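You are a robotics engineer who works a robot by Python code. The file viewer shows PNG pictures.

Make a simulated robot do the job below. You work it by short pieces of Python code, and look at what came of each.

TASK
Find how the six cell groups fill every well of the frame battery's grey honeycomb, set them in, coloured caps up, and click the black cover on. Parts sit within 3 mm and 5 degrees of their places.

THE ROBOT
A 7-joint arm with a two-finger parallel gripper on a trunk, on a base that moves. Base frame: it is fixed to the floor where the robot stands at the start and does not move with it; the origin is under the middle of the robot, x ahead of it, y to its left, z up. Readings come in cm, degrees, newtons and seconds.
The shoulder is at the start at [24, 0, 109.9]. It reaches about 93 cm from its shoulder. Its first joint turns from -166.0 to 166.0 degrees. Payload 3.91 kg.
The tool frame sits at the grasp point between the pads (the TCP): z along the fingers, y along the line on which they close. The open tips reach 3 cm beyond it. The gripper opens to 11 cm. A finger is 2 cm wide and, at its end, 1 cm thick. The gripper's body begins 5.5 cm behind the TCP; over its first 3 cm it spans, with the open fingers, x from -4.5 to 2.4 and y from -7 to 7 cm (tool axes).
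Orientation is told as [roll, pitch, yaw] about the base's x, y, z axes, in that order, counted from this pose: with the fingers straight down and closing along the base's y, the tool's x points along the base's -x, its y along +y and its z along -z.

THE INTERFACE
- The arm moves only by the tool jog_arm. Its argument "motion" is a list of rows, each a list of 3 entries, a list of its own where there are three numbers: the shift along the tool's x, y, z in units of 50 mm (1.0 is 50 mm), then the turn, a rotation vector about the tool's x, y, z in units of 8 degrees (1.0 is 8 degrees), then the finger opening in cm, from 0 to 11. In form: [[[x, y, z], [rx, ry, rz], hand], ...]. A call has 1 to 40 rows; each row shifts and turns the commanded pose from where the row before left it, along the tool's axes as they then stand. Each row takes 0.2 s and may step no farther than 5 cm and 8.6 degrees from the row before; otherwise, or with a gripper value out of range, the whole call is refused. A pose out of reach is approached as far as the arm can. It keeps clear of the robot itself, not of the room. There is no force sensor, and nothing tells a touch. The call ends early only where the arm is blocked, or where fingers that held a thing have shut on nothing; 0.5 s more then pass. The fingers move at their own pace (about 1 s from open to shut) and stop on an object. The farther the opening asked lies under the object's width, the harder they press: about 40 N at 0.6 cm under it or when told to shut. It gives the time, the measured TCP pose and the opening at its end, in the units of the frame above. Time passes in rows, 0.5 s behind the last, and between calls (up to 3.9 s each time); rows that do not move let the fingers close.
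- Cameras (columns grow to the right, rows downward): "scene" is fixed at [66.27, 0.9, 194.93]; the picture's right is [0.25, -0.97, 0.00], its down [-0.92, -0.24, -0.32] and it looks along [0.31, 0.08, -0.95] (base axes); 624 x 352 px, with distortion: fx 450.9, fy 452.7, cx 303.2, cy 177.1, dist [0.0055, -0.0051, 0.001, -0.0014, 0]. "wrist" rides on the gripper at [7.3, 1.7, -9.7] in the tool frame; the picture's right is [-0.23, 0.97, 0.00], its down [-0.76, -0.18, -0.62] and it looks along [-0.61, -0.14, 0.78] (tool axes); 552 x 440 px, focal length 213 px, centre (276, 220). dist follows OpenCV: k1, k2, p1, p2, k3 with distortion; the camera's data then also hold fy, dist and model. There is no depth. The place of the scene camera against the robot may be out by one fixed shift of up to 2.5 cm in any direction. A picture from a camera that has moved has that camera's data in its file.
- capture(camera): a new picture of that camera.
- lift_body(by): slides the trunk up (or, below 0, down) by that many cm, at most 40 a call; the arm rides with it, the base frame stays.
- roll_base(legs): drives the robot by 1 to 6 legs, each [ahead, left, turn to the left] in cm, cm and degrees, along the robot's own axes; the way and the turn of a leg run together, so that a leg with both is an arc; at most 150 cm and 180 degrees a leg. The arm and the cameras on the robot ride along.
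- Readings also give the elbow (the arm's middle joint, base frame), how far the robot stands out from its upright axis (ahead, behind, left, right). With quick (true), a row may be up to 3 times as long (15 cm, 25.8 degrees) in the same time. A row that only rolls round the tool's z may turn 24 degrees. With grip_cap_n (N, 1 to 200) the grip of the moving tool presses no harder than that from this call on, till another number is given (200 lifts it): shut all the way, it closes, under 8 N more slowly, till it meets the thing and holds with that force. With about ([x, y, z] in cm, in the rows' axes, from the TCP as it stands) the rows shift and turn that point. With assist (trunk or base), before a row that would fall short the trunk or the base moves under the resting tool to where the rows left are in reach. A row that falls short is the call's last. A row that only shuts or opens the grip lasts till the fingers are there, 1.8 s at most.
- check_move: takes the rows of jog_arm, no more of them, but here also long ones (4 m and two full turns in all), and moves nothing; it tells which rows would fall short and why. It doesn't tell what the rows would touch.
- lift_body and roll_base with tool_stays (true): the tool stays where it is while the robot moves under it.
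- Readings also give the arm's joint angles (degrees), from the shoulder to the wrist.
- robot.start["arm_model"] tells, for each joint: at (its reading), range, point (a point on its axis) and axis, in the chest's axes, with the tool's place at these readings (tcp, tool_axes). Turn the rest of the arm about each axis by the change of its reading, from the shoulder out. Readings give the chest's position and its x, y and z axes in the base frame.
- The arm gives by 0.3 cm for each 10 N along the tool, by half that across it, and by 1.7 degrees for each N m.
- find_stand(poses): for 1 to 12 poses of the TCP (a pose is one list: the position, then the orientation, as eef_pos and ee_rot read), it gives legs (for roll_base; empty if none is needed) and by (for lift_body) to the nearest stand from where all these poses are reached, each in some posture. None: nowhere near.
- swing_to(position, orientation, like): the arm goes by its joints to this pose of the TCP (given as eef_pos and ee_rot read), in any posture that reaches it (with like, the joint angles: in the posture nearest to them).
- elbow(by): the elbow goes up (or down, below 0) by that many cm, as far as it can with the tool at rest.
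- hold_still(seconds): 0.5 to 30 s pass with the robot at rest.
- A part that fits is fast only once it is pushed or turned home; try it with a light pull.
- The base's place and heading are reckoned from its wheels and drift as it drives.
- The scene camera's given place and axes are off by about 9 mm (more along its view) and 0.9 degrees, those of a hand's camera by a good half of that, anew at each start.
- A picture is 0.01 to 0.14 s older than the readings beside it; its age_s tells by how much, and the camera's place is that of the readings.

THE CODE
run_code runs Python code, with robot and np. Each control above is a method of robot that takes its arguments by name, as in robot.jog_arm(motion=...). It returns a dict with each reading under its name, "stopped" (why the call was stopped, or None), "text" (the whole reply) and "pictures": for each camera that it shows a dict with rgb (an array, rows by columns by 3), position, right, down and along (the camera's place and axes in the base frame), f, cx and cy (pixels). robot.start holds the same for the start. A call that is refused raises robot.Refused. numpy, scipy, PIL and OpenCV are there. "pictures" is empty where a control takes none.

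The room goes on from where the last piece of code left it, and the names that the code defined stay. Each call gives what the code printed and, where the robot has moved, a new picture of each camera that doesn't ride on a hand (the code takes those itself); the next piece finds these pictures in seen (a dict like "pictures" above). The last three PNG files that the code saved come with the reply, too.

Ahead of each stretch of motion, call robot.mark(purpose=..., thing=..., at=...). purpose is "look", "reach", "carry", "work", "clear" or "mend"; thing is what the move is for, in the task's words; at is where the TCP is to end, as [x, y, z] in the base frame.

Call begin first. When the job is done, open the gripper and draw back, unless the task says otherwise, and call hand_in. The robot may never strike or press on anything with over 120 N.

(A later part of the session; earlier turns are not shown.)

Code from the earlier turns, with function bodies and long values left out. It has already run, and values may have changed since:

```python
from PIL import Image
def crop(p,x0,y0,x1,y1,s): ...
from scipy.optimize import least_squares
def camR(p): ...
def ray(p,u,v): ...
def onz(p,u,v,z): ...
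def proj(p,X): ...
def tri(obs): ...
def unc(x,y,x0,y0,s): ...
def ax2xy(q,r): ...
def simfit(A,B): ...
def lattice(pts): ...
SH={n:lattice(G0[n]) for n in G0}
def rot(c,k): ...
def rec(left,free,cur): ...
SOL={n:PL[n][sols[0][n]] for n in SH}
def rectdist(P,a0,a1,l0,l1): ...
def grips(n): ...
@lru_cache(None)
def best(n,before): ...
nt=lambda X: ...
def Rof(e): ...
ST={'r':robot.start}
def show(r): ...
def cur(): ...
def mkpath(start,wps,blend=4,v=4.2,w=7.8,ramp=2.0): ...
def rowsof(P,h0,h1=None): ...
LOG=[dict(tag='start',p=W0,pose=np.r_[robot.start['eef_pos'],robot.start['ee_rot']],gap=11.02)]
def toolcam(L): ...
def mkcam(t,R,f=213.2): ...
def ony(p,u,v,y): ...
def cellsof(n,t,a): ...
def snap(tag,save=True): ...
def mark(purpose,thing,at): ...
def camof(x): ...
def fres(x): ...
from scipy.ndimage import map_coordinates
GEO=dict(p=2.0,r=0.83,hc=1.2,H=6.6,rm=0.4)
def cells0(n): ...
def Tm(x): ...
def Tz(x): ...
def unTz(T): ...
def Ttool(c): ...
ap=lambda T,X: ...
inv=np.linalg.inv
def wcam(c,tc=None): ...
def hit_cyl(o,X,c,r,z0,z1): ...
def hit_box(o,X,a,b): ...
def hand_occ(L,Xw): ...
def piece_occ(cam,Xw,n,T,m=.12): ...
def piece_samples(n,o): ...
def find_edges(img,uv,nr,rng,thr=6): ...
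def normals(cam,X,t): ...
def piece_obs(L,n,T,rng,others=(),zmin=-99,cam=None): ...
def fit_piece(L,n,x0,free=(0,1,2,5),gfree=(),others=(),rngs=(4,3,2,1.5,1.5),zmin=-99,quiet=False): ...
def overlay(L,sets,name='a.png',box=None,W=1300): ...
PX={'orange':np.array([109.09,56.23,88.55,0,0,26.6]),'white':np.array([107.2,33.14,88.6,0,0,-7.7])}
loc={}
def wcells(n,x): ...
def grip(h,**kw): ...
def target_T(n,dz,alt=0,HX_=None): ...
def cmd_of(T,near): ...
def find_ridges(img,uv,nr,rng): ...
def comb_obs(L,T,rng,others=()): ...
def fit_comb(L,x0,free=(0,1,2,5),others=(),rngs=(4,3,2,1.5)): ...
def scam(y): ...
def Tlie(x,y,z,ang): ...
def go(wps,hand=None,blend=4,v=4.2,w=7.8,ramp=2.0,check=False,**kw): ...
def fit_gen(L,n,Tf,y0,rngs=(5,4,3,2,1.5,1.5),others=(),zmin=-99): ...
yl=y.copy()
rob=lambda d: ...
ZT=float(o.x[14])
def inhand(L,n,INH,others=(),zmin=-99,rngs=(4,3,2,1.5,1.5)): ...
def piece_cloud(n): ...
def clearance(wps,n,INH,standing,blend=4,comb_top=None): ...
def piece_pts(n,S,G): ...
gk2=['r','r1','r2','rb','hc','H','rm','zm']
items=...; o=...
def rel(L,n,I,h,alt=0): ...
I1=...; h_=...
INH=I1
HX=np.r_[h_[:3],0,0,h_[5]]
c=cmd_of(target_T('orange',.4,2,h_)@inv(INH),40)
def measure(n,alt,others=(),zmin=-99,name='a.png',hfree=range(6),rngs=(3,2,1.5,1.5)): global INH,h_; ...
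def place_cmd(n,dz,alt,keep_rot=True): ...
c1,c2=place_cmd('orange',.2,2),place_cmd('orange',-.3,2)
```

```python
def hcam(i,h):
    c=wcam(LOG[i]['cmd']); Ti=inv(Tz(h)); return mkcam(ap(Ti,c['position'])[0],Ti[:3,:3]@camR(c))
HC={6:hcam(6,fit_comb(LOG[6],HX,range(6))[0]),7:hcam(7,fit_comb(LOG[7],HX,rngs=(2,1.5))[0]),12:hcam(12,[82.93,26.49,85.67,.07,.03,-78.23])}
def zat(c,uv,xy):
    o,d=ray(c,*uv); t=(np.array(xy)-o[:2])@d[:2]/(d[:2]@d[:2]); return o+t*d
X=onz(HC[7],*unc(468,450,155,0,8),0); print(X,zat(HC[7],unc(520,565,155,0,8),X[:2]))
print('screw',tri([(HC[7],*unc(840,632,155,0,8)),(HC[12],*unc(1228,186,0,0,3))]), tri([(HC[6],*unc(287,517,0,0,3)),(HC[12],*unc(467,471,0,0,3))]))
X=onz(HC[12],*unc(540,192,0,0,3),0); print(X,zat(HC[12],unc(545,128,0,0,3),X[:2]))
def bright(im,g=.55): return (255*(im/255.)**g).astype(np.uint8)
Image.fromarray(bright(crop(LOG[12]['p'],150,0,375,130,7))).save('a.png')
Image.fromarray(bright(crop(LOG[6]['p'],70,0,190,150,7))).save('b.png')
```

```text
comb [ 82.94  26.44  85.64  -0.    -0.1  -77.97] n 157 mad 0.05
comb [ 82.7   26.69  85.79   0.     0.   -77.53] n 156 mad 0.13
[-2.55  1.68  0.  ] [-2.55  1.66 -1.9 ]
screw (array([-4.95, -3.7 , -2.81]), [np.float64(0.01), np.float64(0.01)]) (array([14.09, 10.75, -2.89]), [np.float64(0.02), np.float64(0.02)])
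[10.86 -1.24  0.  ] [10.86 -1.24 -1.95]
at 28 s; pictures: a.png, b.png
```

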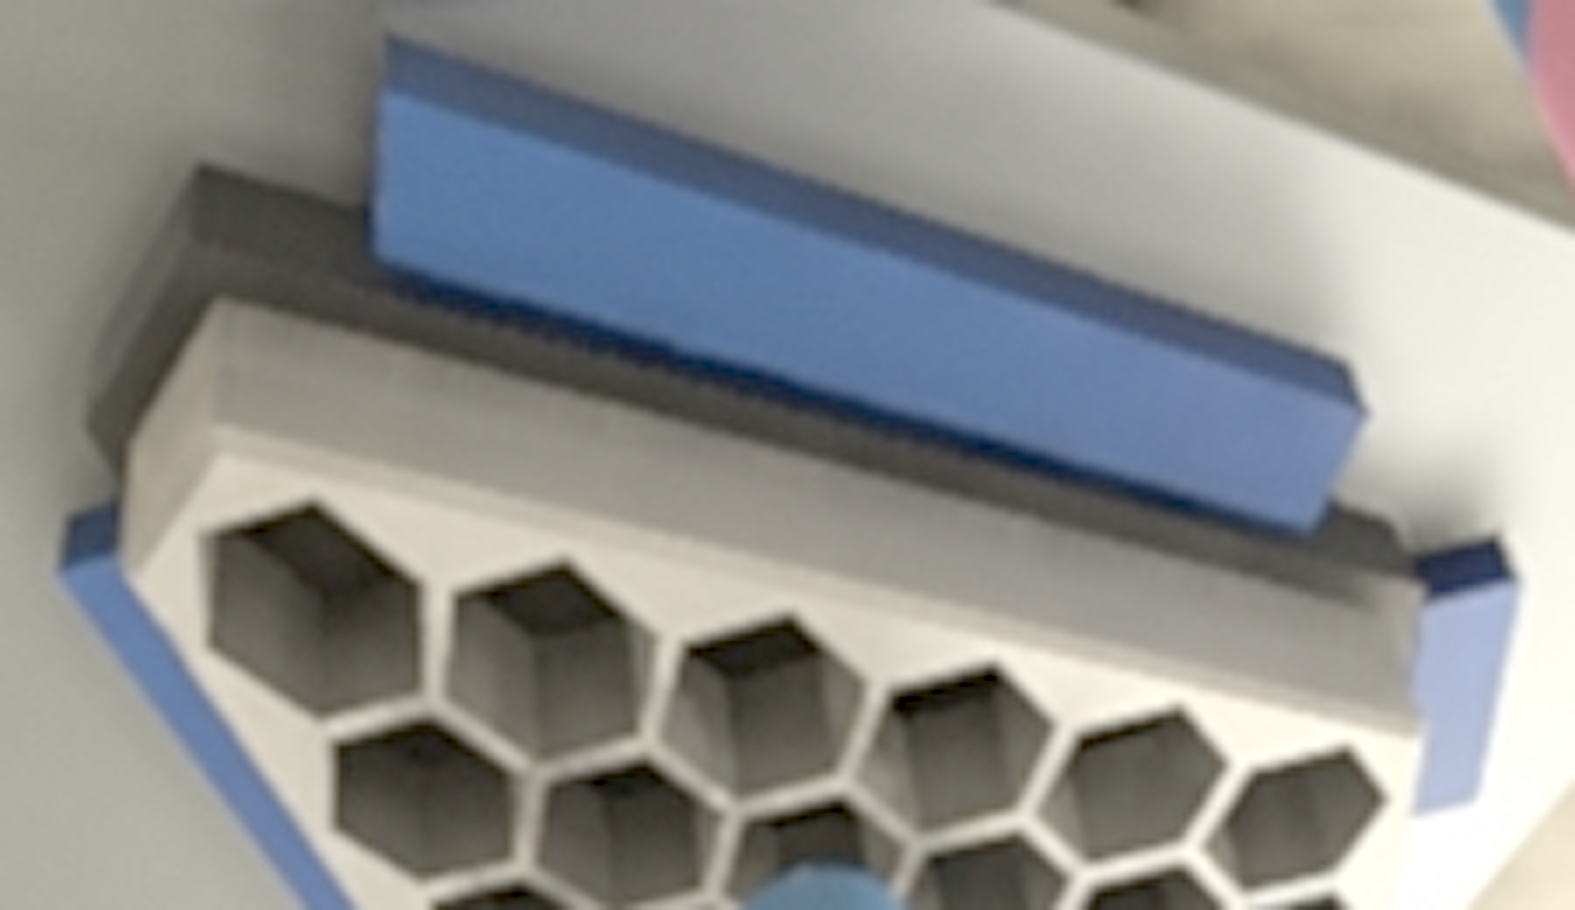

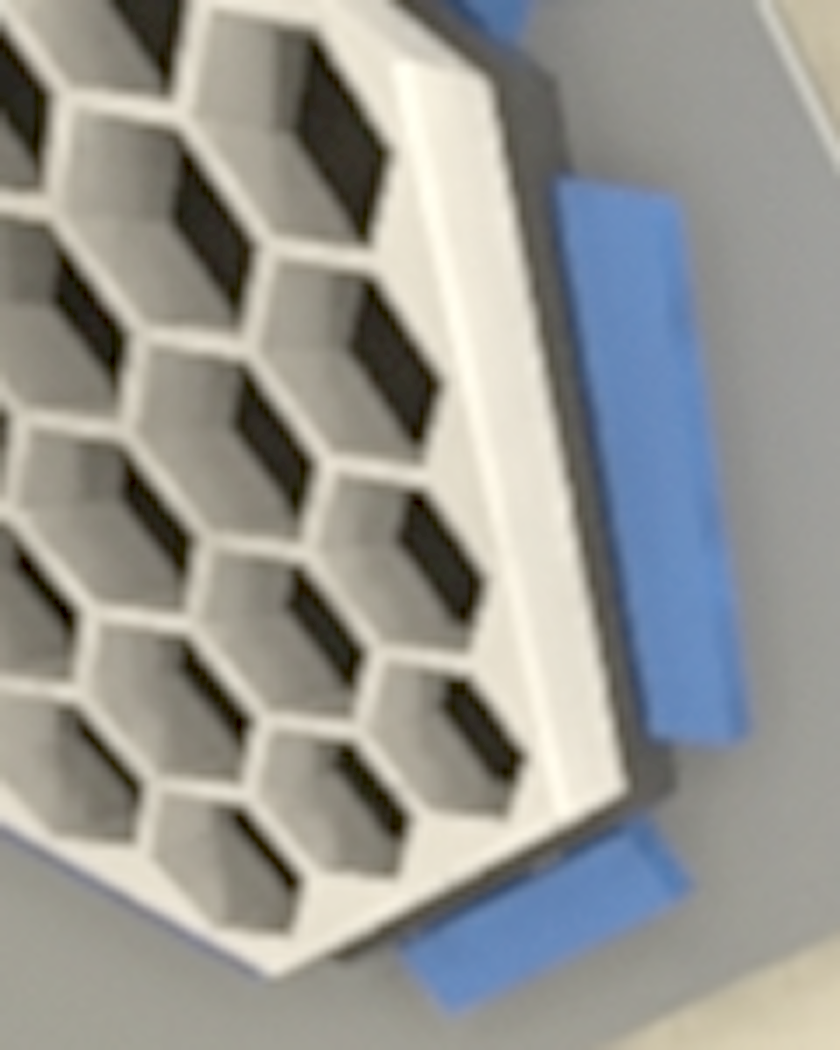

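```python
X=onz(HC[12],*unc(318,716,150,0,7),0); d1=zat(HC[12],unc(325,597,150,0,7),X[:2]); print(X,d1)
X=onz(HC[12],*unc(540,760,150,0,7),0); d2=zat(HC[12],unc(535,637,150,0,7),X[:2]); print(X,d2)
DEPTH=-(d1[2]+d2[2])/2; print(DEPTH)
c=ST['cmd'].copy(); c[2]-=min(DEPTH,2.5)-.3
mark('carry','orange cell group',c)
r=go([c],v=.6,ramp=1)
B,e=measure('orange',2,zmin=HX[2]+.05)
```

```text
[10.09  0.98  0.  ] [10.06  0.98 -1.65]
[ 8.06  1.   -0.  ] [ 8.05  1.   -1.75]
1.7020381462900867
{'time_s': 29.1, 'eef_pos': [85.14, 21.59, 90.67], 'ee_rot': [0.1, -34.2, 40.7], 'finger_gap': 1.81, 'joint angles': [-22.7, 107.6, 101.9, 132.0, -72.5, -95.1, -138.8], 'elbow': [75.8, 48.01, 119.87], 'stopped': None}
rows 4 err [-0.08  0.11 -0.1   0.03 -0.11 -0.03]
snap 16 orange measure cam in cmd [ 7.25  1.76 -9.66]
orange [-0.13 -0.02 -0.02  0.56  0.66  0.81] 53 0.18
comb [ 82.9   26.35  85.58  -0.21   0.15 -78.43] n 92 mad 0.04
bottom off [-0.123, 0.42, -1.748] tilt,yaw [ 0.41 -0.69  1.78] z [-1.75 -1.75 -1.72 -1.77]
at 29 s; pictures: scene, a.png
```

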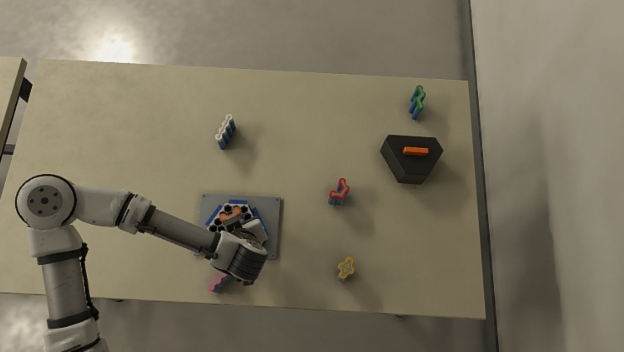

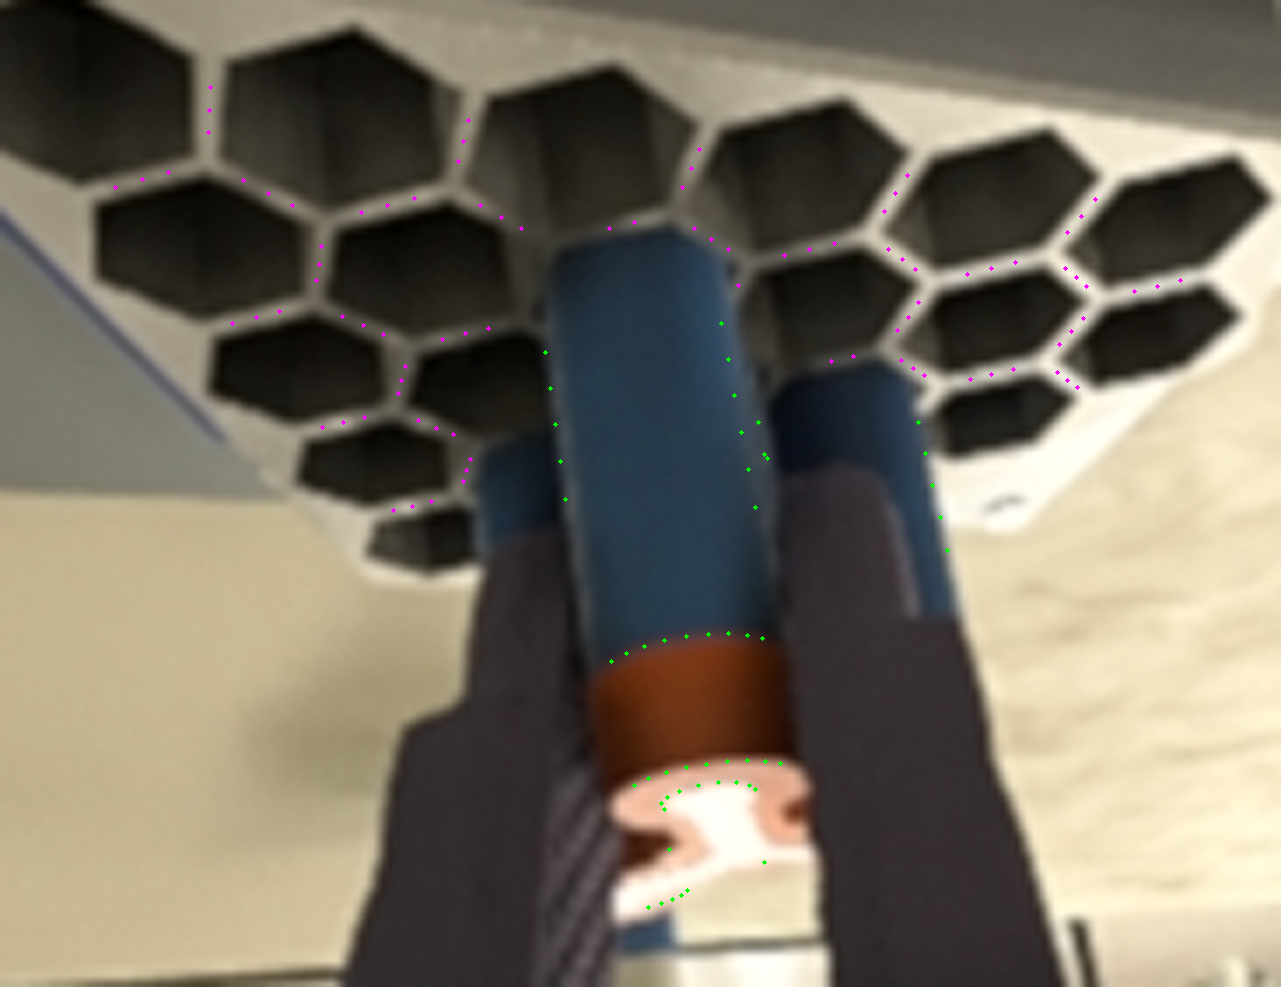

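```python
c=ST['cmd'].copy(); c[:3]+=-Rof(c[3:])[:,2]*5.5
mark('clear','orange cell group',c)
r=grip(2.7)
r=go([c],v=3)
HX=np.array([82.92,26.43,85.62,0,0,-78.2])
snap('orange placed',False); L=LOG[-1]
PLACED={'orange':2}
def placedT(h=None): return [(n,target_T(n,-DEPTH,a,HX if h is None else h)) for n,a in PLACED.items()]
def check_placed(L,name='a.png',names=None):
    h,uvh=fit_comb(L,HX,others=placedT(),rngs=(3,2,1.5)); U=[uvh]
    for n,T in placedT(h):
        if names and n not in names: continue
        y,uv=fit_gen(L,n,lambda y:T@Tz([*y[:3],0,0,y[3]]),np.zeros(4),rngs=(3,2,1.5,1.5),others=[q for q in placedT(h) if q[0]!=n],zmin=h[2]+.1); U.append(uv)
    overlay(L,U,name)
check_placed(L)
```

```text
{'time_s': 29.9, 'eef_pos': [85.14, 21.59, 90.68], 'ee_rot': [0.1, -34.2, 40.7], 'finger_gap': 2.73, 'joint angles': [-22.7, 107.6, 101.9, 132.0, -72.5, -95.1, -138.8], 'elbow': [75.8, 48.01, 119.87], 'stopped': None}
{'time_s': 31.1, 'eef_pos': [82.64, 19.56, 95.43], 'ee_rot': [0.1, -34.2, 40.7], 'finger_gap': 2.73, 'joint angles': [-21.0, 111.0, 94.6, 133.7, -80.7, -99.0, -140.8], 'elbow': [75.86, 46.71, 122.6], 'stopped': None}
rows 4 err [-0.25  0.1   0.11  0.03 -0.11 -0.03]
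snap 17 orange placed cam in cmd [ 7.31  1.93 -9.65]
comb [ 82.94  26.38  85.74   0.     0.   -78.41] n 84 mad 0.06
orange [ 0.1  -0.06 -0.01  0.25] 109 0.34
at 31 s; pictures: scene, a.png
```

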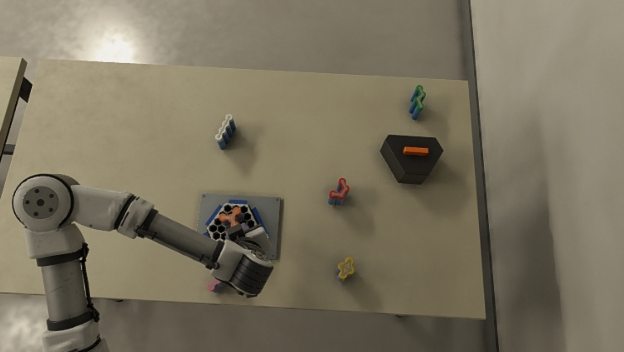

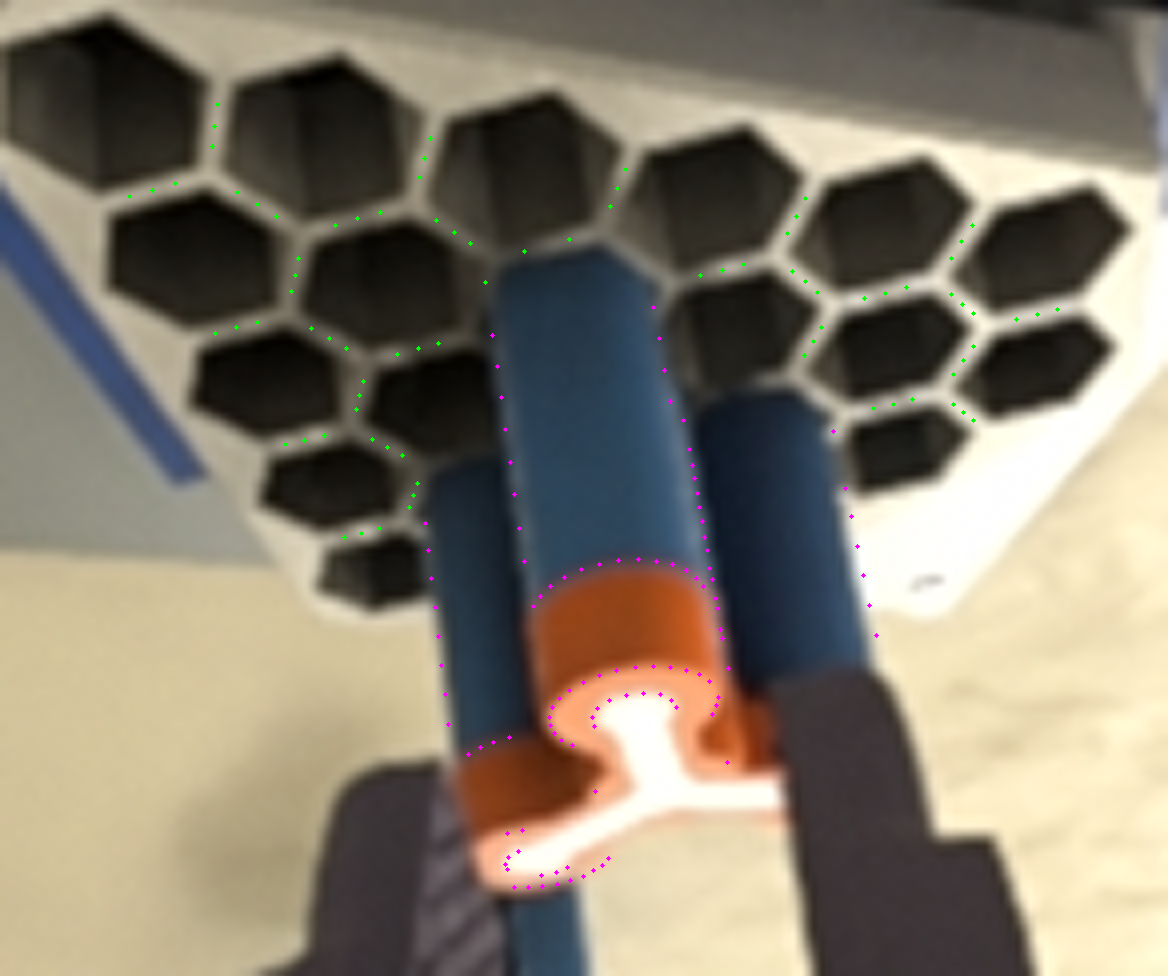

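```python
def GT(xy,yaw,depth):
    "tool pose in the piece's frame"
    return Ttool(np.array([xy[0],xy[1],3-depth,0,0,yaw],float))
GW=GT([2.78,0],0,1.6)
cg=cmd_of(Tz(PX['white'])@GW,0); hv=cg.copy(); hv[2]=93.0; print(cg)
w1=ST['cmd'].copy(); w1[:3]+=[1,.5,3.5]; w1[4]+=4; w2=hv.copy(); w2[2]=97.5
mark('reach','white cell group',cg)
r=go([w1,w2,hv],hand=3.6,blend=[4,6])
def locate(n,name='a.png'):
    snap(n+' hover',False); L=LOG[-1]
    x,uv=fit_piece(L,n,PX[n],free=(0,1,5),rngs=(6,5,4,3,2,1.5)); x2,uv2=fit_piece(L,n,x,rngs=(2,1.5)); overlay(L,[uv],name,box=[205,110,365,260]); return x,x2
x,x2=locate('white')
```

```text
[109.95  32.86  89.93   0.     0.    -8.26]
{'time_s': 33.8, 'eef_pos': [109.75, 32.94, 93.08], 'ee_rot': [0.0, 0.1, -8.1], 'finger_gap': 3.64, 'joint angles': [-21.9, 94.5, 90.8, 64.2, -94.4, -91.3, -22.6], 'elbow': [77.04, 48.3, 112.62], 'stopped': None}
rows 11 err [-0.2   0.08  0.08  0.    0.1   0.16]
snap 18 white hover cam in cmd [ 7.4   1.79 -9.65]
white [107.13  33.24  88.53   0.     0.    -7.97] n 179 mad 0.43 {}
white [107.09  33.26  88.66   0.     0.    -7.82] n 182 mad 0.44 {}
at 34 s; pictures: scene, a.png
```

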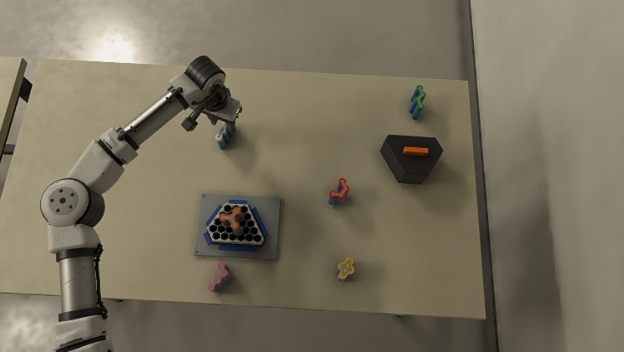

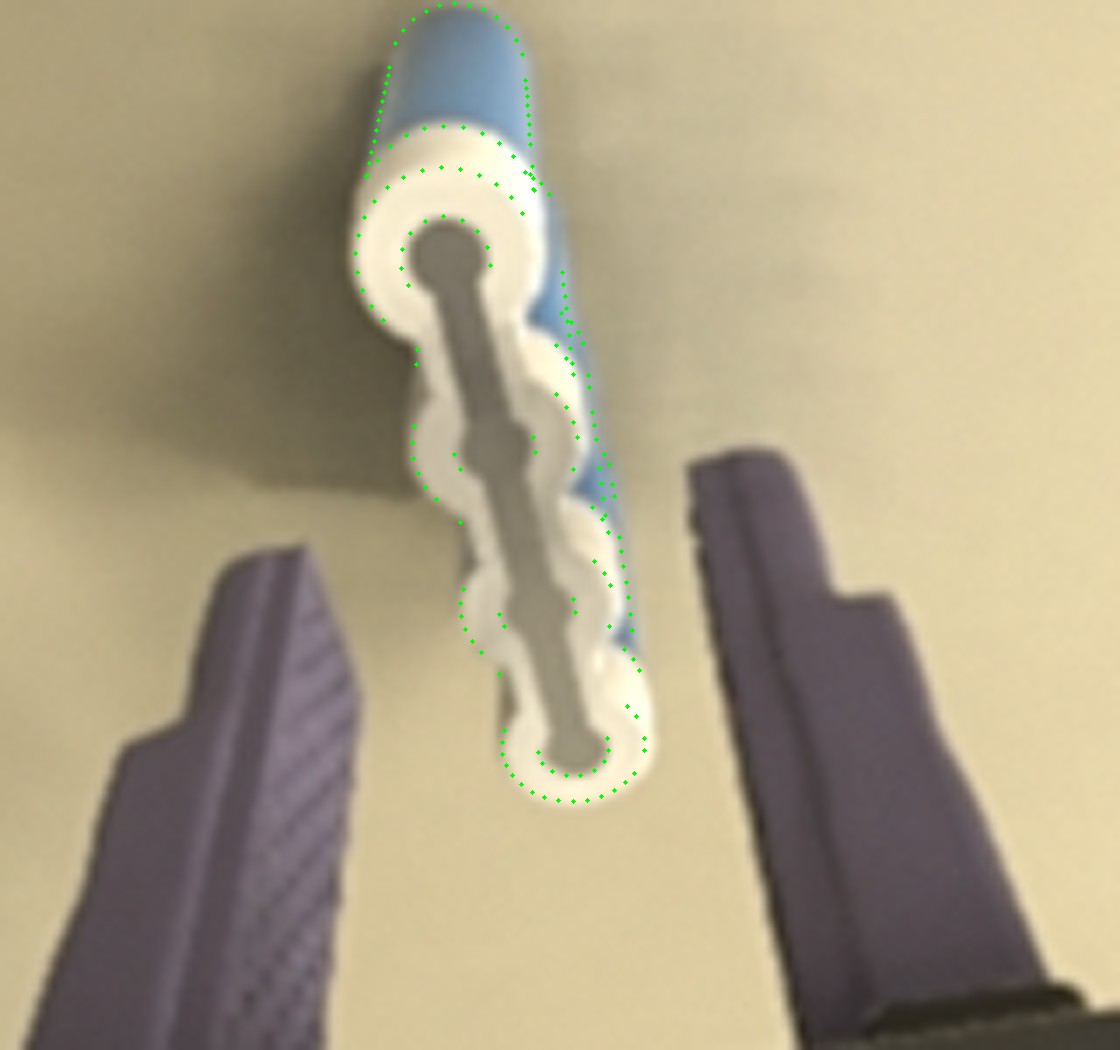

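```python
def take(n,G,x,force=30):
    global INH
    PX[n]=x; cg=cmd_of(Tz(x)@G,ST['cmd'][5]); w1=cg.copy(); w1[2]=ZT+3.5
    mark('reach',n+' cell group',cg)
    go([w1,cg],v=2,blend=.5,ramp=1.5)
    grip(0,grip_cap_n=force)
    snap(n+' gripped',False); L=LOG[-1]
    x4,uv=fit_piece(L,n,x,free=(0,1,5)); x6,uv6=fit_piece(L,n,x4,free=range(6),rngs=(2,1.5,1.5))
    INH=inv(Ttool(ST['cmd']))@Tz(x4); overlay(L,[uv,uv6],'a.png',box=[205,100,365,270]); print('grip point in piece',inv(INH)[:3,3])
    return x4,x6
x4,x6=take('white',GW,x)
```

```text
{'time_s': 34.8, 'eef_pos': [109.66, 32.99, 90.07], 'ee_rot': [0.1, 0.1, -8.1], 'finger_gap': 3.64, 'joint angles': [-22.1, 93.2, 93.4, 65.0, -94.3, -88.5, -23.0], 'elbow': [76.99, 48.49, 111.2], 'stopped': None}
rows 4 err [-0.22  0.14  0.14  0.1   0.1  -0.13]
{'time_s': 36.0, 'eef_pos': [109.65, 33.0, 90.09], 'ee_rot': [0.1, 0.1, -8.0], 'finger_gap': 1.81, 'joint angles': [-22.2, 93.2, 93.3, 65.0, -94.3, -88.5, -23.0], 'elbow': [76.99, 48.49, 111.2], 'stopped': None}
snap 19 white gripped cam in cmd [ 7.43  1.84 -9.71]
white [107.15  33.17  88.53   0.     0.    -7.52] n 123 mad 0.43 {}
white [107.11  33.19  88.63  -0.07  -0.16  -7.42] n 126 mad 0.37 {}
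grip point in piece [2.75 0.05 1.4 ]
at 36 s; pictures: scene, a.png
```

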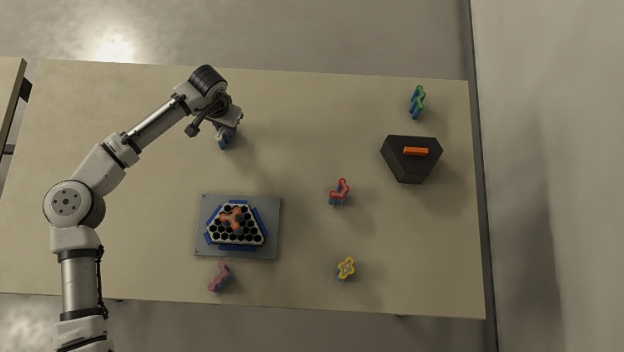

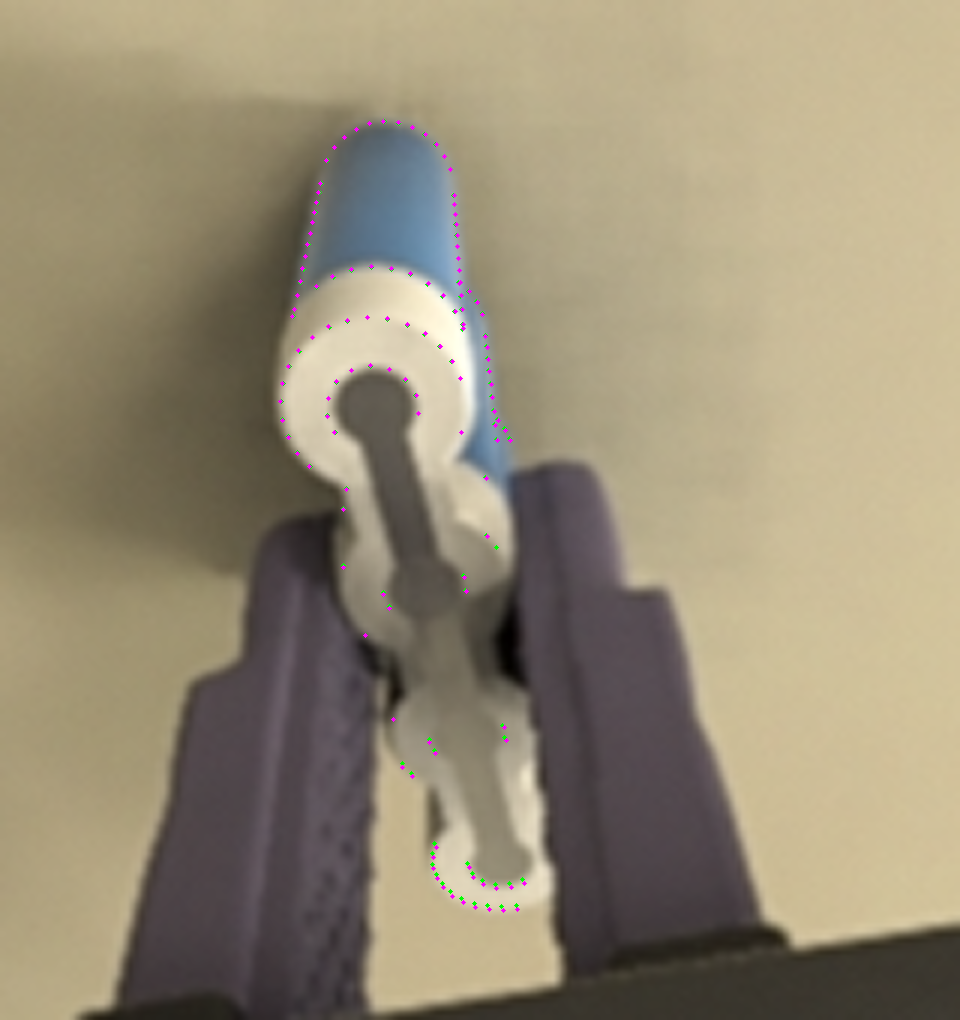

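```python
from scipy.ndimage import spline_filter
EG={'g':1.0}; _c={}
def find_edges(img,uv,nr,rng,thr=6):
    key=(id(img),EG['g'])
    if key not in _c: _c[key]=[spline_filter((img[...,c]/255.)**EG['g']*255,mode='nearest') for c in range(3)]
    s=np.arange(-rng-.5,rng+.51,.25); Q=uv[:,None]+s[None,:,None]*nr[:,None]
    I=np.stack([map_coordinates(ch,[Q[...,1],Q[...,0]],order=3,mode='nearest',prefilter=False) for ch in _c[key]],-1)
    m=np.maximum(I.mean(1,keepdims=True),2)/255; I=I/(EG['g']*m**(1-1/EG['g']))
    g=np.linalg.norm(I[:,4:]-I[:,:-4],axis=2); s=s[2:-2]
    j=np.argmax(g*np.exp(-.5*(s/(rng*1.2))**2),1); out=np.zeros(len(uv)); ok=np.zeros(len(uv),bool)
    for i,k in enumerate(j):
        while 0<k<len(s)-1 and max(g[i,k-1],g[i,k+1])>g[i,k]: k+=1 if g[i,k+1]>g[i,k-1] else -1
        if 0<k<len(s)-1 and g[i,k]>thr:
            a,b,c=g[i,k-1:k+2]; out[i]=s[k]+.125*(a-c)/(a-2*b+c-1e-9); ok[i]=True
    return uv+out[:,None]*nr,ok
items+=[(18,'white',Tz(x)),(19,'white',Tz(x4))]
def refit_geo():
    global items
    for it in range(3):
        O=[piece_obs(LOG[i],n,T,1.5) for i,n,T in items]; cams=[wcam(LOG[i]['cmd']) for i,n,T in items]
        def f(y):
            G={**GEO,**dict(zip(gk2,y[:8]))}; d=y[8:].reshape(-1,6); R=[]
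            for (i,n,T),(S,e,nr),c,dd in zip(items,O,cams,d):
                T2=T@Tz(dd); R.append(rob(((proj(c,ap(T2,piece_pts(n,S,G)[0]))-e)*nr).sum(1))/.6)
                ax=T2[:3,2] if abs(T2[2,2])>.5 else T2[:3,0]; R.append(np.degrees(ax[:2])/.15)
                R.append([(T2[2,3]-(88.55 if abs(T2[2,2])>.5 else 88.55-G['H']+1.93))/.1])
            return np.concatenate(R)
        o=least_squares(f,np.r_[[GEO[k] for k in gk2],np.zeros(6*len(items))]); GEO.update(dict(zip(gk2,map(float,o.x[:8]))))
        items=[(i,n,T@Tz(d)) for (i,n,T),d in zip(items,o.x[8:].reshape(-1,6))]
    print(EG,{k:round(v,3) for k,v in GEO.items()},(np.median(abs(o.fun))*.6).round(3)); return np.median(abs(o.fun))
sc={}
for g_ in (1.0,1.6,2.2): EG['g']=g_; sc[g_]=refit_geo()
EG['g']=min(sc,key=sc.get); refit_geo()
x4,uv=fit_piece(LOG[19],'white',x4,free=(0,1,5)); x6,_=fit_piece(LOG[19],'white',x4,free=range(6),rngs=(2,1.5,1.5))
def finger_room(n,alt,INH,gap,placed):
    Tt=target_T(n,-DEPTH,alt)@inv(INH); out={}
    for m in placed:
        Q=ap(inv(Tt)@target_T(m,-DEPTH,0),np.c_[cells0(m),np.zeros(4)])[:,[1,0]]
        out[m]=round(float(min(rectdist(Q,gap/2,gap/2+1,-1,1).min(),rectdist(Q,-gap/2-1,-gap/2,-1,1).min())-.94),2)
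    print(out)
print(SOL['white']); finger_room('white',0,INH,1.8,['orange']); finger_room('white',0,INH,2.5,['orange'])
```

```text
{'g': 1.0} {'p': 2.02, 'r': 0.865, 'hc': 1.152, 'H': 6.841, 'rm': 0.411, 'rb': 0.903, 'r1': 0.936, 'zm': 0.022, 'r2': 0.896} 0.202
{'g': 1.6} {'p': 2.02, 'r': 0.864, 'hc': 1.13, 'H': 6.85, 'rm': 0.405, 'rb': 0.902, 'r1': 0.936, 'zm': 0.02, 'r2': 0.897} 0.175
{'g': 2.2} {'p': 2.02, 'r': 0.862, 'hc': 1.116, 'H': 6.86, 'rm': 0.4, 'rb': 0.902, 'r1': 0.936, 'zm': 0.017, 'r2': 0.897} 0.154
{'g': 2.2} {'p': 2.02, 'r': 0.862, 'hc': 1.116, 'H': 6.86, 'rm': 0.4, 'rb': 0.902, 'r1': 0.936, 'zm': 0.017, 'r2': 0.897} 0.154
white [107.15  33.18  88.53   0.     0.    -7.71] n 126 mad 0.22 {}
white [107.1   33.2   88.65  -0.26  -0.08  -7.67] n 127 mad 0.17 {}
[(2, [(4, 1), (3, 2), (2, 3), (1, 4)]), (5, [(1, 4), (2, 3), (3, 2), (4, 1)])]
{'orange': 0.34}
{'orange': 0.26}
at 36 s; pictures: none, as the robot has not moved
```

```python
INH=inv(Ttool(ST['cmd']))@Tz(x6)
def hdir(a): return Tz(HX)[:3,:3]@np.array([np.cos(np.radians(a)),np.sin(np.radians(a)),0])
c=cmd_of(target_T('white',.5,0)@inv(INH),40); print(c)
c1=c.copy(); c1[2]+=6.5; c1[:3]+=.8*hdir(30)
up=ST['cmd'].copy(); up[2]=c1[2]
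clearance([up,c1,c],'white',INH,['pink','red'],blend=[6,2.5])
mark('carry','white cell group',c)
r=go([up,c1,c],blend=[6,2.5],v=3.2,w=6.5,ramp=3)
B,e=measure('white',0,others=placedT())
```

```text
[88.57 19.77 94.26  0.24  0.11 41.49]
{'table': 0.1, 'pink': 9.3, 'red': 17.6, 'comb': 0.5}
{'time_s': 39.7, 'eef_pos': [88.52, 19.88, 94.24], 'ee_rot': [0.5, 0.0, 41.5], 'finger_gap': 1.81, 'joint angles': [-30.7, 102.4, 90.4, 113.9, -101.5, -85.1, -112.5], 'elbow': [73.79, 52.44, 117.48], 'stopped': None}
rows 16 err [-0.05  0.11 -0.02  0.26 -0.11  0.01]
snap 20 white measure cam in cmd [ 7.21  1.74 -9.64]
white [-0.01  0.    0.03  0.09  0.   -0.05] 117 0.17
comb [ 82.94  26.35  85.58  -0.47  -0.12 -78.4 ] n 54 mad 0.04
bottom off [-0.097, 0.014, 0.505] tilt,yaw [-0.07  0.56  0.15] z [0.49 0.5  0.51 0.52]
at 40 s; pictures: scene, a.png
```

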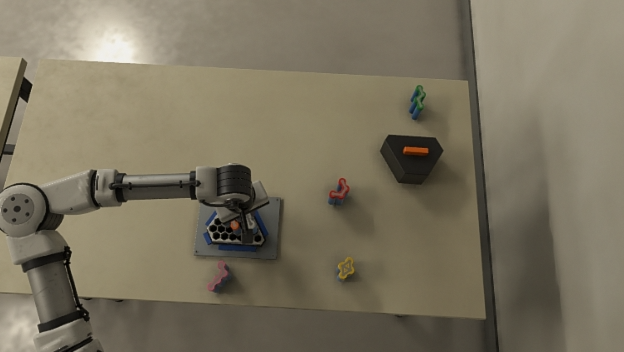

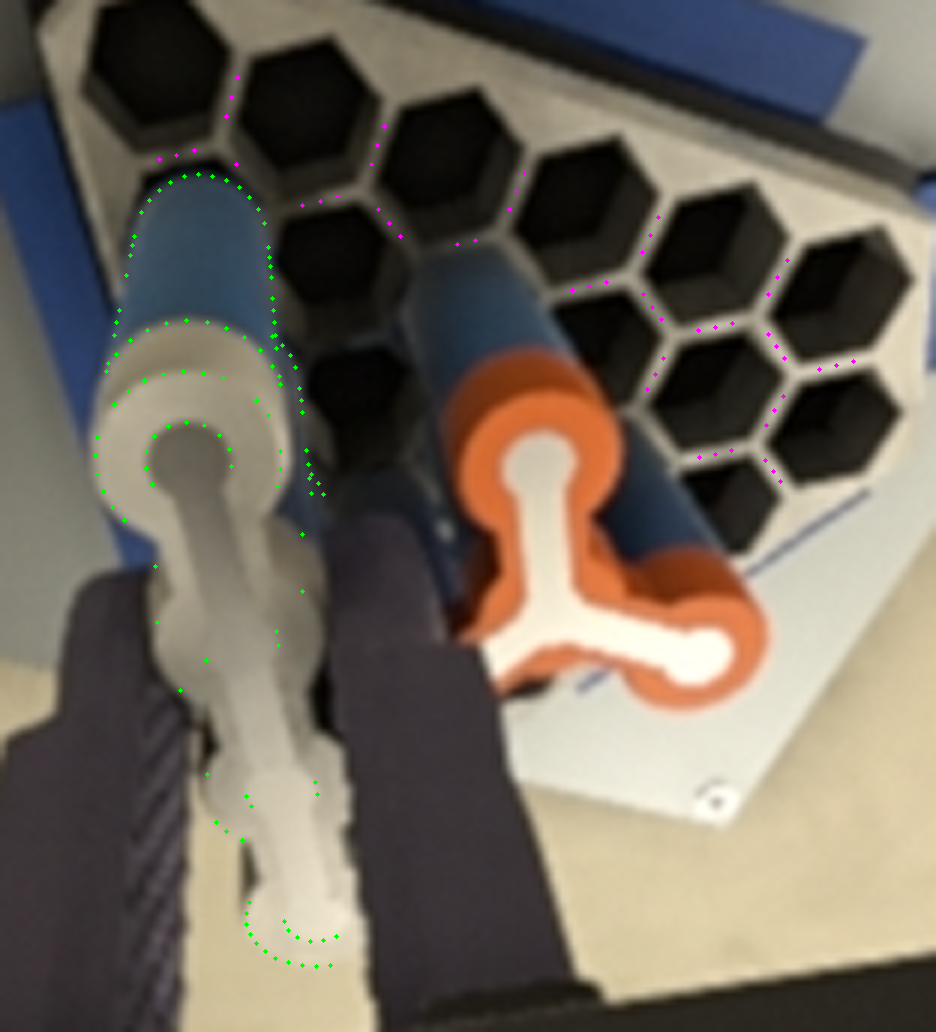

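```python
def enter(n,alt,dz=-.45,rotfix=False):
    c1,c2=place_cmd(n,.2,alt,not rotfix),place_cmd(n,dz,alt,not rotfix)
    mark('carry',n+' cell group',c2)
    go([c1,c2],v=.4,w=1,blend=.05,ramp=1)
    return peek(n,alt)
def peek(n,alt):
    snap(n+' entering',False); L=LOG[-1]
    h,uvh=fit_comb(L,h_,others=placedT()+[(n,Ttool(L['cmd'])@INH)],rngs=(2,1.5)); print('  comb before',h_)
    rel(L,n,INH,h,alt); I,uv=inhand(L,n,INH,others=placedT(),zmin=HX[2]+.05,rngs=(2,1.5)); overlay(L,[uv,uvh])
    A=np.vstack([uv]); Image.fromarray(bright(crop(L['p'],int(A[:,0].min())-22,max(0,int(A[:,1].min())-25),int(A[:,0].max())+22,int(A[:,1].min())+55,10),.7)).save('b.png')
enter('white',0)
```

```text
{'time_s': 40.9, 'eef_pos': [88.46, 19.86, 93.39], 'ee_rot': [0.4, 0.1, 41.5], 'finger_gap': 1.81, 'joint angles': [-30.6, 101.6, 91.3, 114.2, -100.4, -84.4, -112.7], 'elbow': [73.65, 52.62, 116.87], 'stopped': None}
rows 4 err [-0.12  0.2   0.09  0.16 -0.01  0.01]
snap 21 white entering cam in cmd [ 7.11  1.91 -9.61]
comb [ 82.91  26.29  85.57  -0.47  -0.12 -78.4 ] n 53 mad 0.05
  comb before [ 82.94  26.35  85.58  -0.47  -0.12 -78.4 ]
bottom off [-0.057, 0.04, -0.445] tilt,yaw [-0.07  0.56  0.15] z [-0.46 -0.45 -0.44 -0.43]
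white [-0.01  0.    0.04  0.14  0.31  0.01] 99 0.17
at 41 s; pictures: scene, a.png, b.png
```

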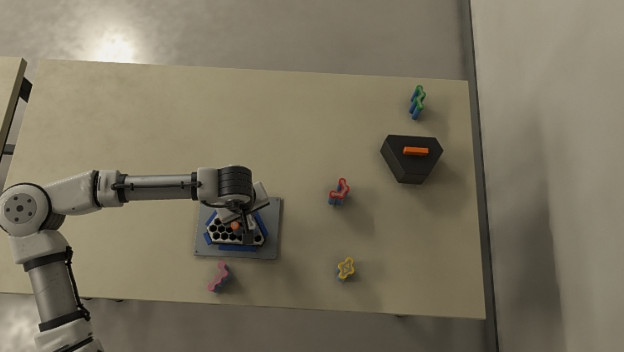

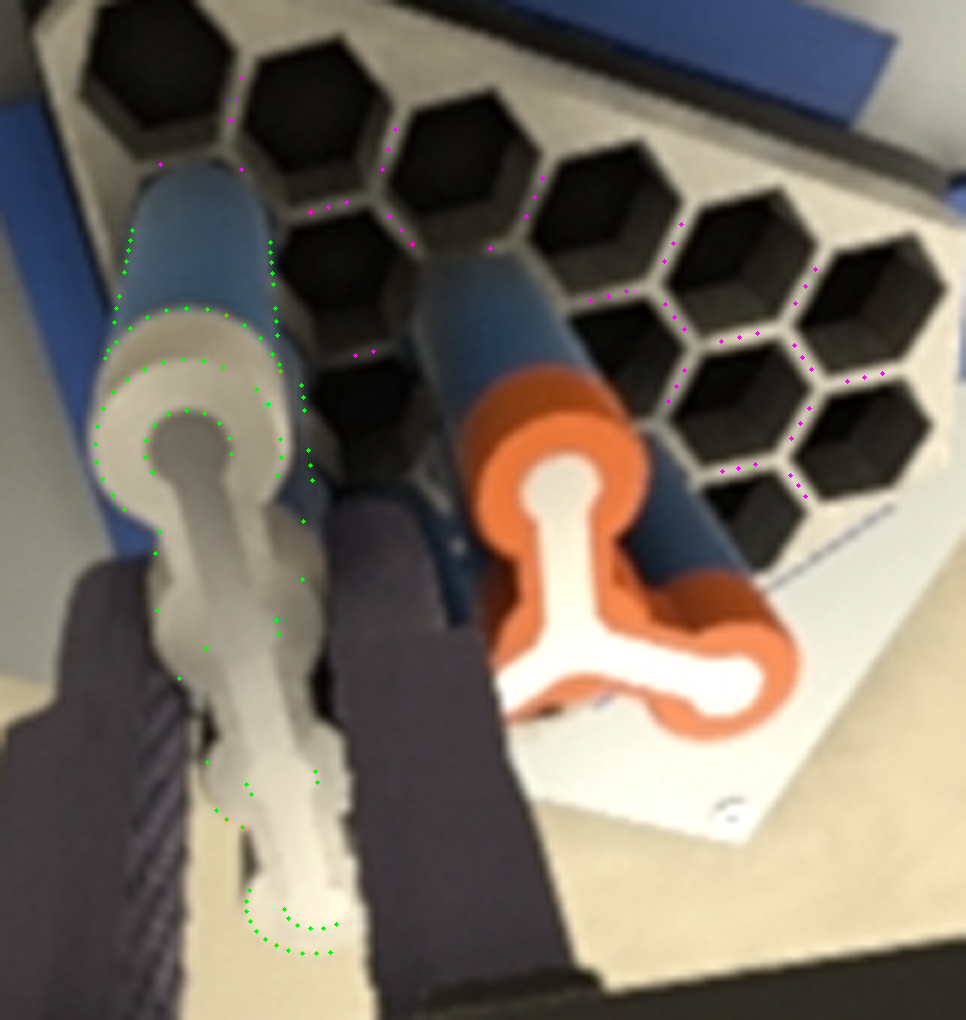

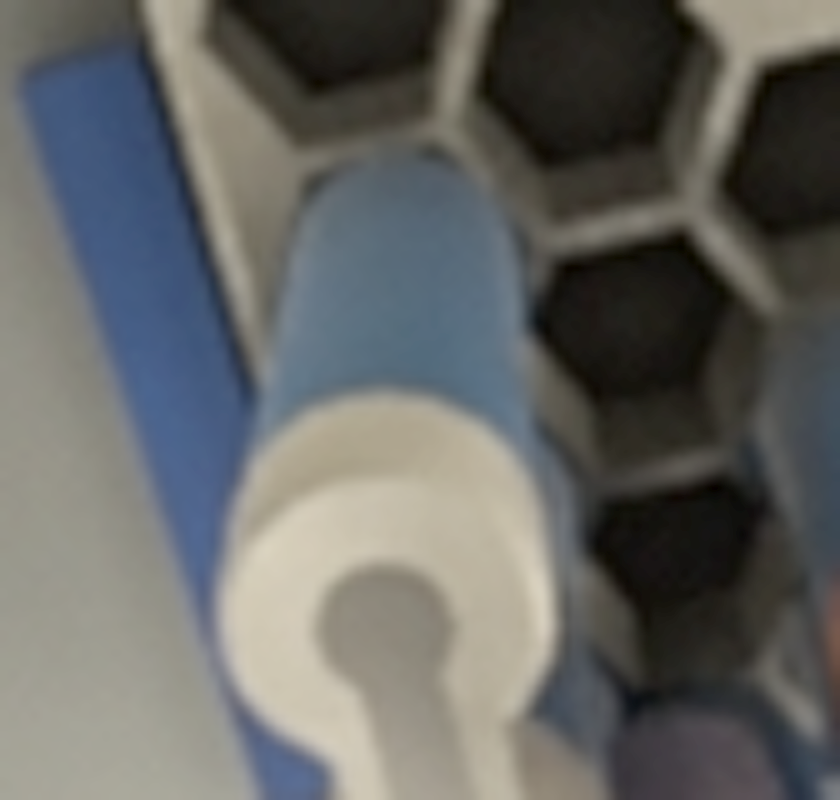

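```python
c=ST['cmd'].copy(); c[2]-=1.25
mark('carry','white cell group',c)
go([c],v=.7,ramp=1)
up=c.copy(); up[2]+=3.5
mark('clear','white cell group',up)
grip(2.5)
PLACED['white']=0
snap('white released',False); check_placed(LOG[-1],'b.png')
GP=GT([2.75,0],0,.95)
cg=cmd_of(Tz(PX['pink'])@GP,0); hv=cg.copy(); hv[2]=93.0; print(cg)
up[2]+=1; w2=hv.copy(); w2[2]=97
mark('reach','pink cell group',cg)
r=go([up,w2,hv],hand=3.6,blend=[2.2,4])
x,x2=locate('pink')
```

```text
{'time_s': 41.9, 'eef_pos': [88.5, 19.74, 92.1], 'ee_rot': [0.6, 0.1, 41.5], 'finger_gap': 1.81, 'joint angles': [-30.4, 100.6, 92.6, 114.2, -99.0, -83.8, -113.0], 'elbow': [73.79, 52.7, 116.29], 'stopped': None}
rows 3 err [-0.08  0.08  0.05  0.36 -0.01  0.01]
{'time_s': 42.6, 'eef_pos': [88.5, 19.73, 92.11], 'ee_rot': [0.5, 0.0, 41.5], 'finger_gap': 2.52, 'joint angles': [-30.3, 100.6, 92.6, 114.2, -99.0, -83.8, -113.0], 'elbow': [73.79, 52.7, 116.29], 'stopped': None}
snap 22 white released cam in cmd [ 7.21  1.68 -9.85]
comb [ 82.91  26.33  85.54   0.     0.   -78.25] n 54 mad 0.03
orange [-0.02 -0.05 -0.08 -0.41] 100 0.17
white [ 0.04  0.01 -0.08  0.13] 126 0.22
[ 73.39  21.51  90.58   0.     0.   -26.68]
{'time_s': 45.6, 'eef_pos': [73.27, 21.81, 92.94], 'ee_rot': [0.0, -0.2, -26.7], 'finger_gap': 3.62, 'joint angles': [-40.9, 96.6, 85.1, 142.6, -97.7, -87.6, -63.5], 'elbow': [69.83, 57.72, 114.44], 'stopped': None}
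rows 13 err [-0.12  0.3  -0.06  0.   -0.2  -0.02]
snap 23 pink hover cam in cmd [ 7.48  1.74 -9.61]
pink [ 70.89  22.98  88.53   0.     0.   -27.28] n 180 mad 0.33 {}
pink [ 70.84  23.02  88.73   0.     0.   -27.14] n 178 mad 0.24 {}
at 46 s; pictures: scene, b.png, a.png
```

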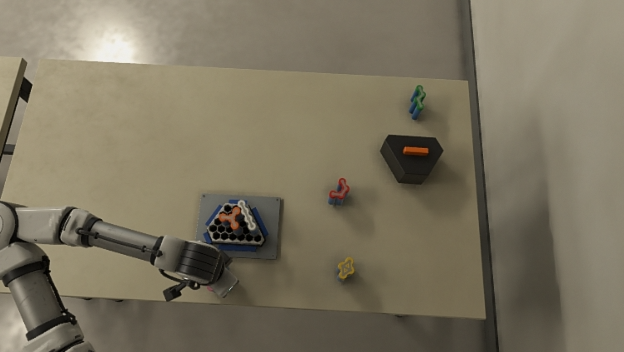

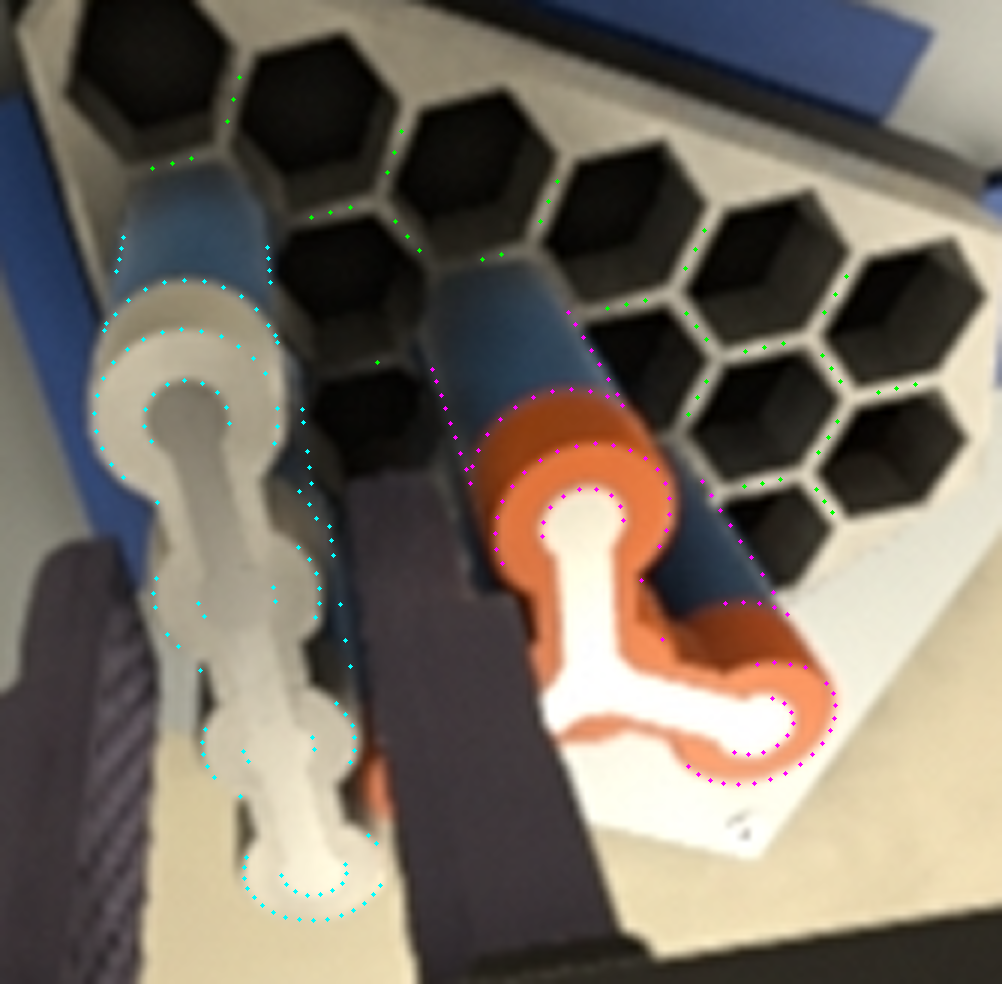

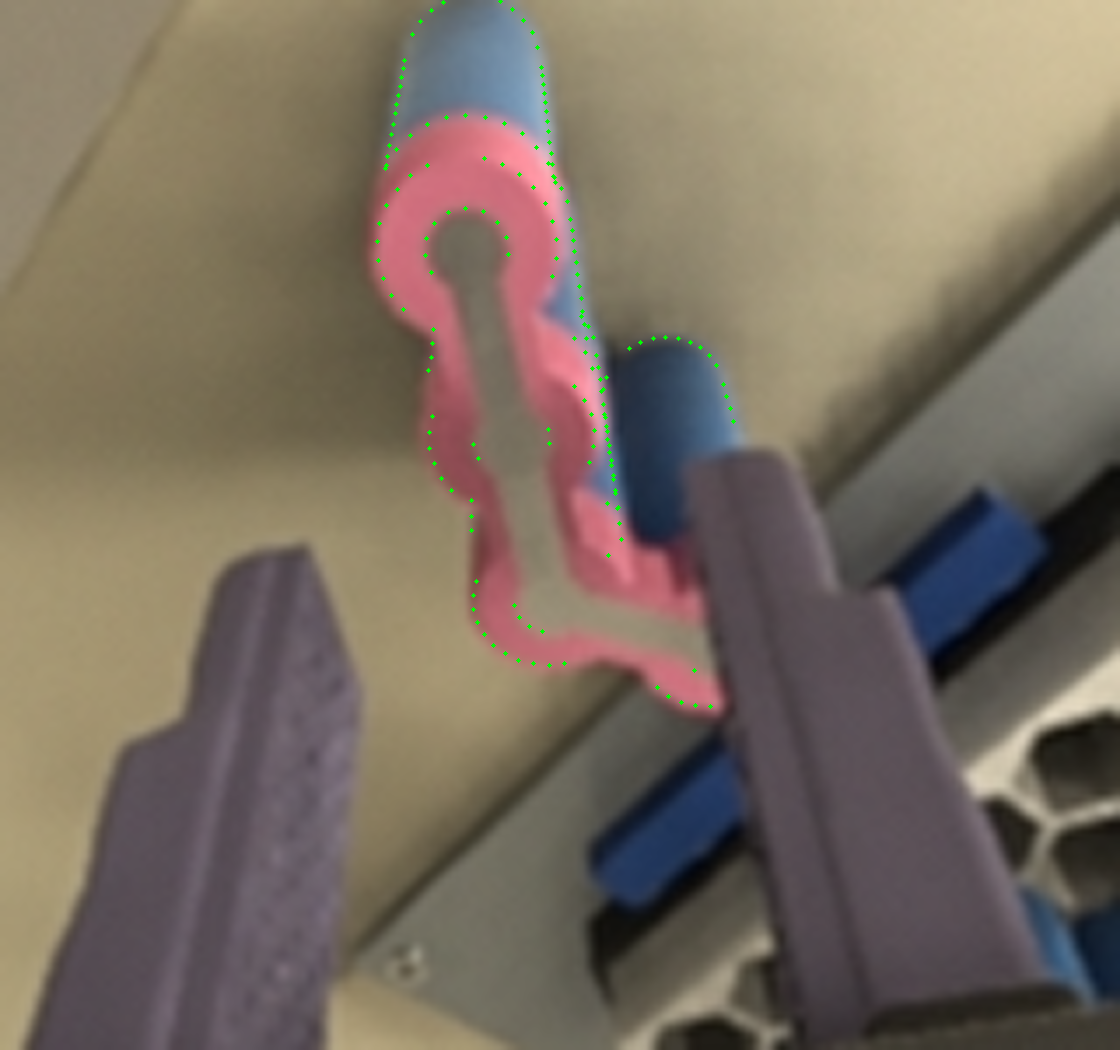

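```python
DEPTH=1.79; HX=np.array([82.92,26.36,85.58,0,0,-78.25])
x4,x6=take('pink',GP,.3*x+.7*x2)
```

```text
{'time_s': 46.7, 'eef_pos': [73.14, 21.9, 90.69], 'ee_rot': [-0.1, -0.2, -27.2], 'finger_gap': 3.62, 'joint angles': [-41.2, 95.0, 89.2, 143.2, -93.4, -86.4, -63.1], 'elbow': [69.92, 58.02, 113.08], 'stopped': None}
rows 3 err [-0.16  0.15 -0.03 -0.1  -0.2  -0.02]
{'time_s': 47.8, 'eef_pos': [73.11, 21.9, 90.71], 'ee_rot': [0.0, -0.2, -27.2], 'finger_gap': 1.83, 'joint angles': [-41.2, 95.0, 89.2, 143.2, -93.5, -86.4, -63.2], 'elbow': [69.92, 58.02, 113.08], 'stopped': None}
snap 24 pink gripped cam in cmd [ 7.54  1.83 -9.56]
pink [ 70.87  22.95  88.67   0.     0.   -26.89] n 135 mad 0.24 {}
pink [ 70.84  22.98  88.79   0.03   0.12 -26.97] n 134 mad 0.18 {}
grip point in piece [2.71 0.03 2.05]
at 48 s; pictures: scene, a.png
```

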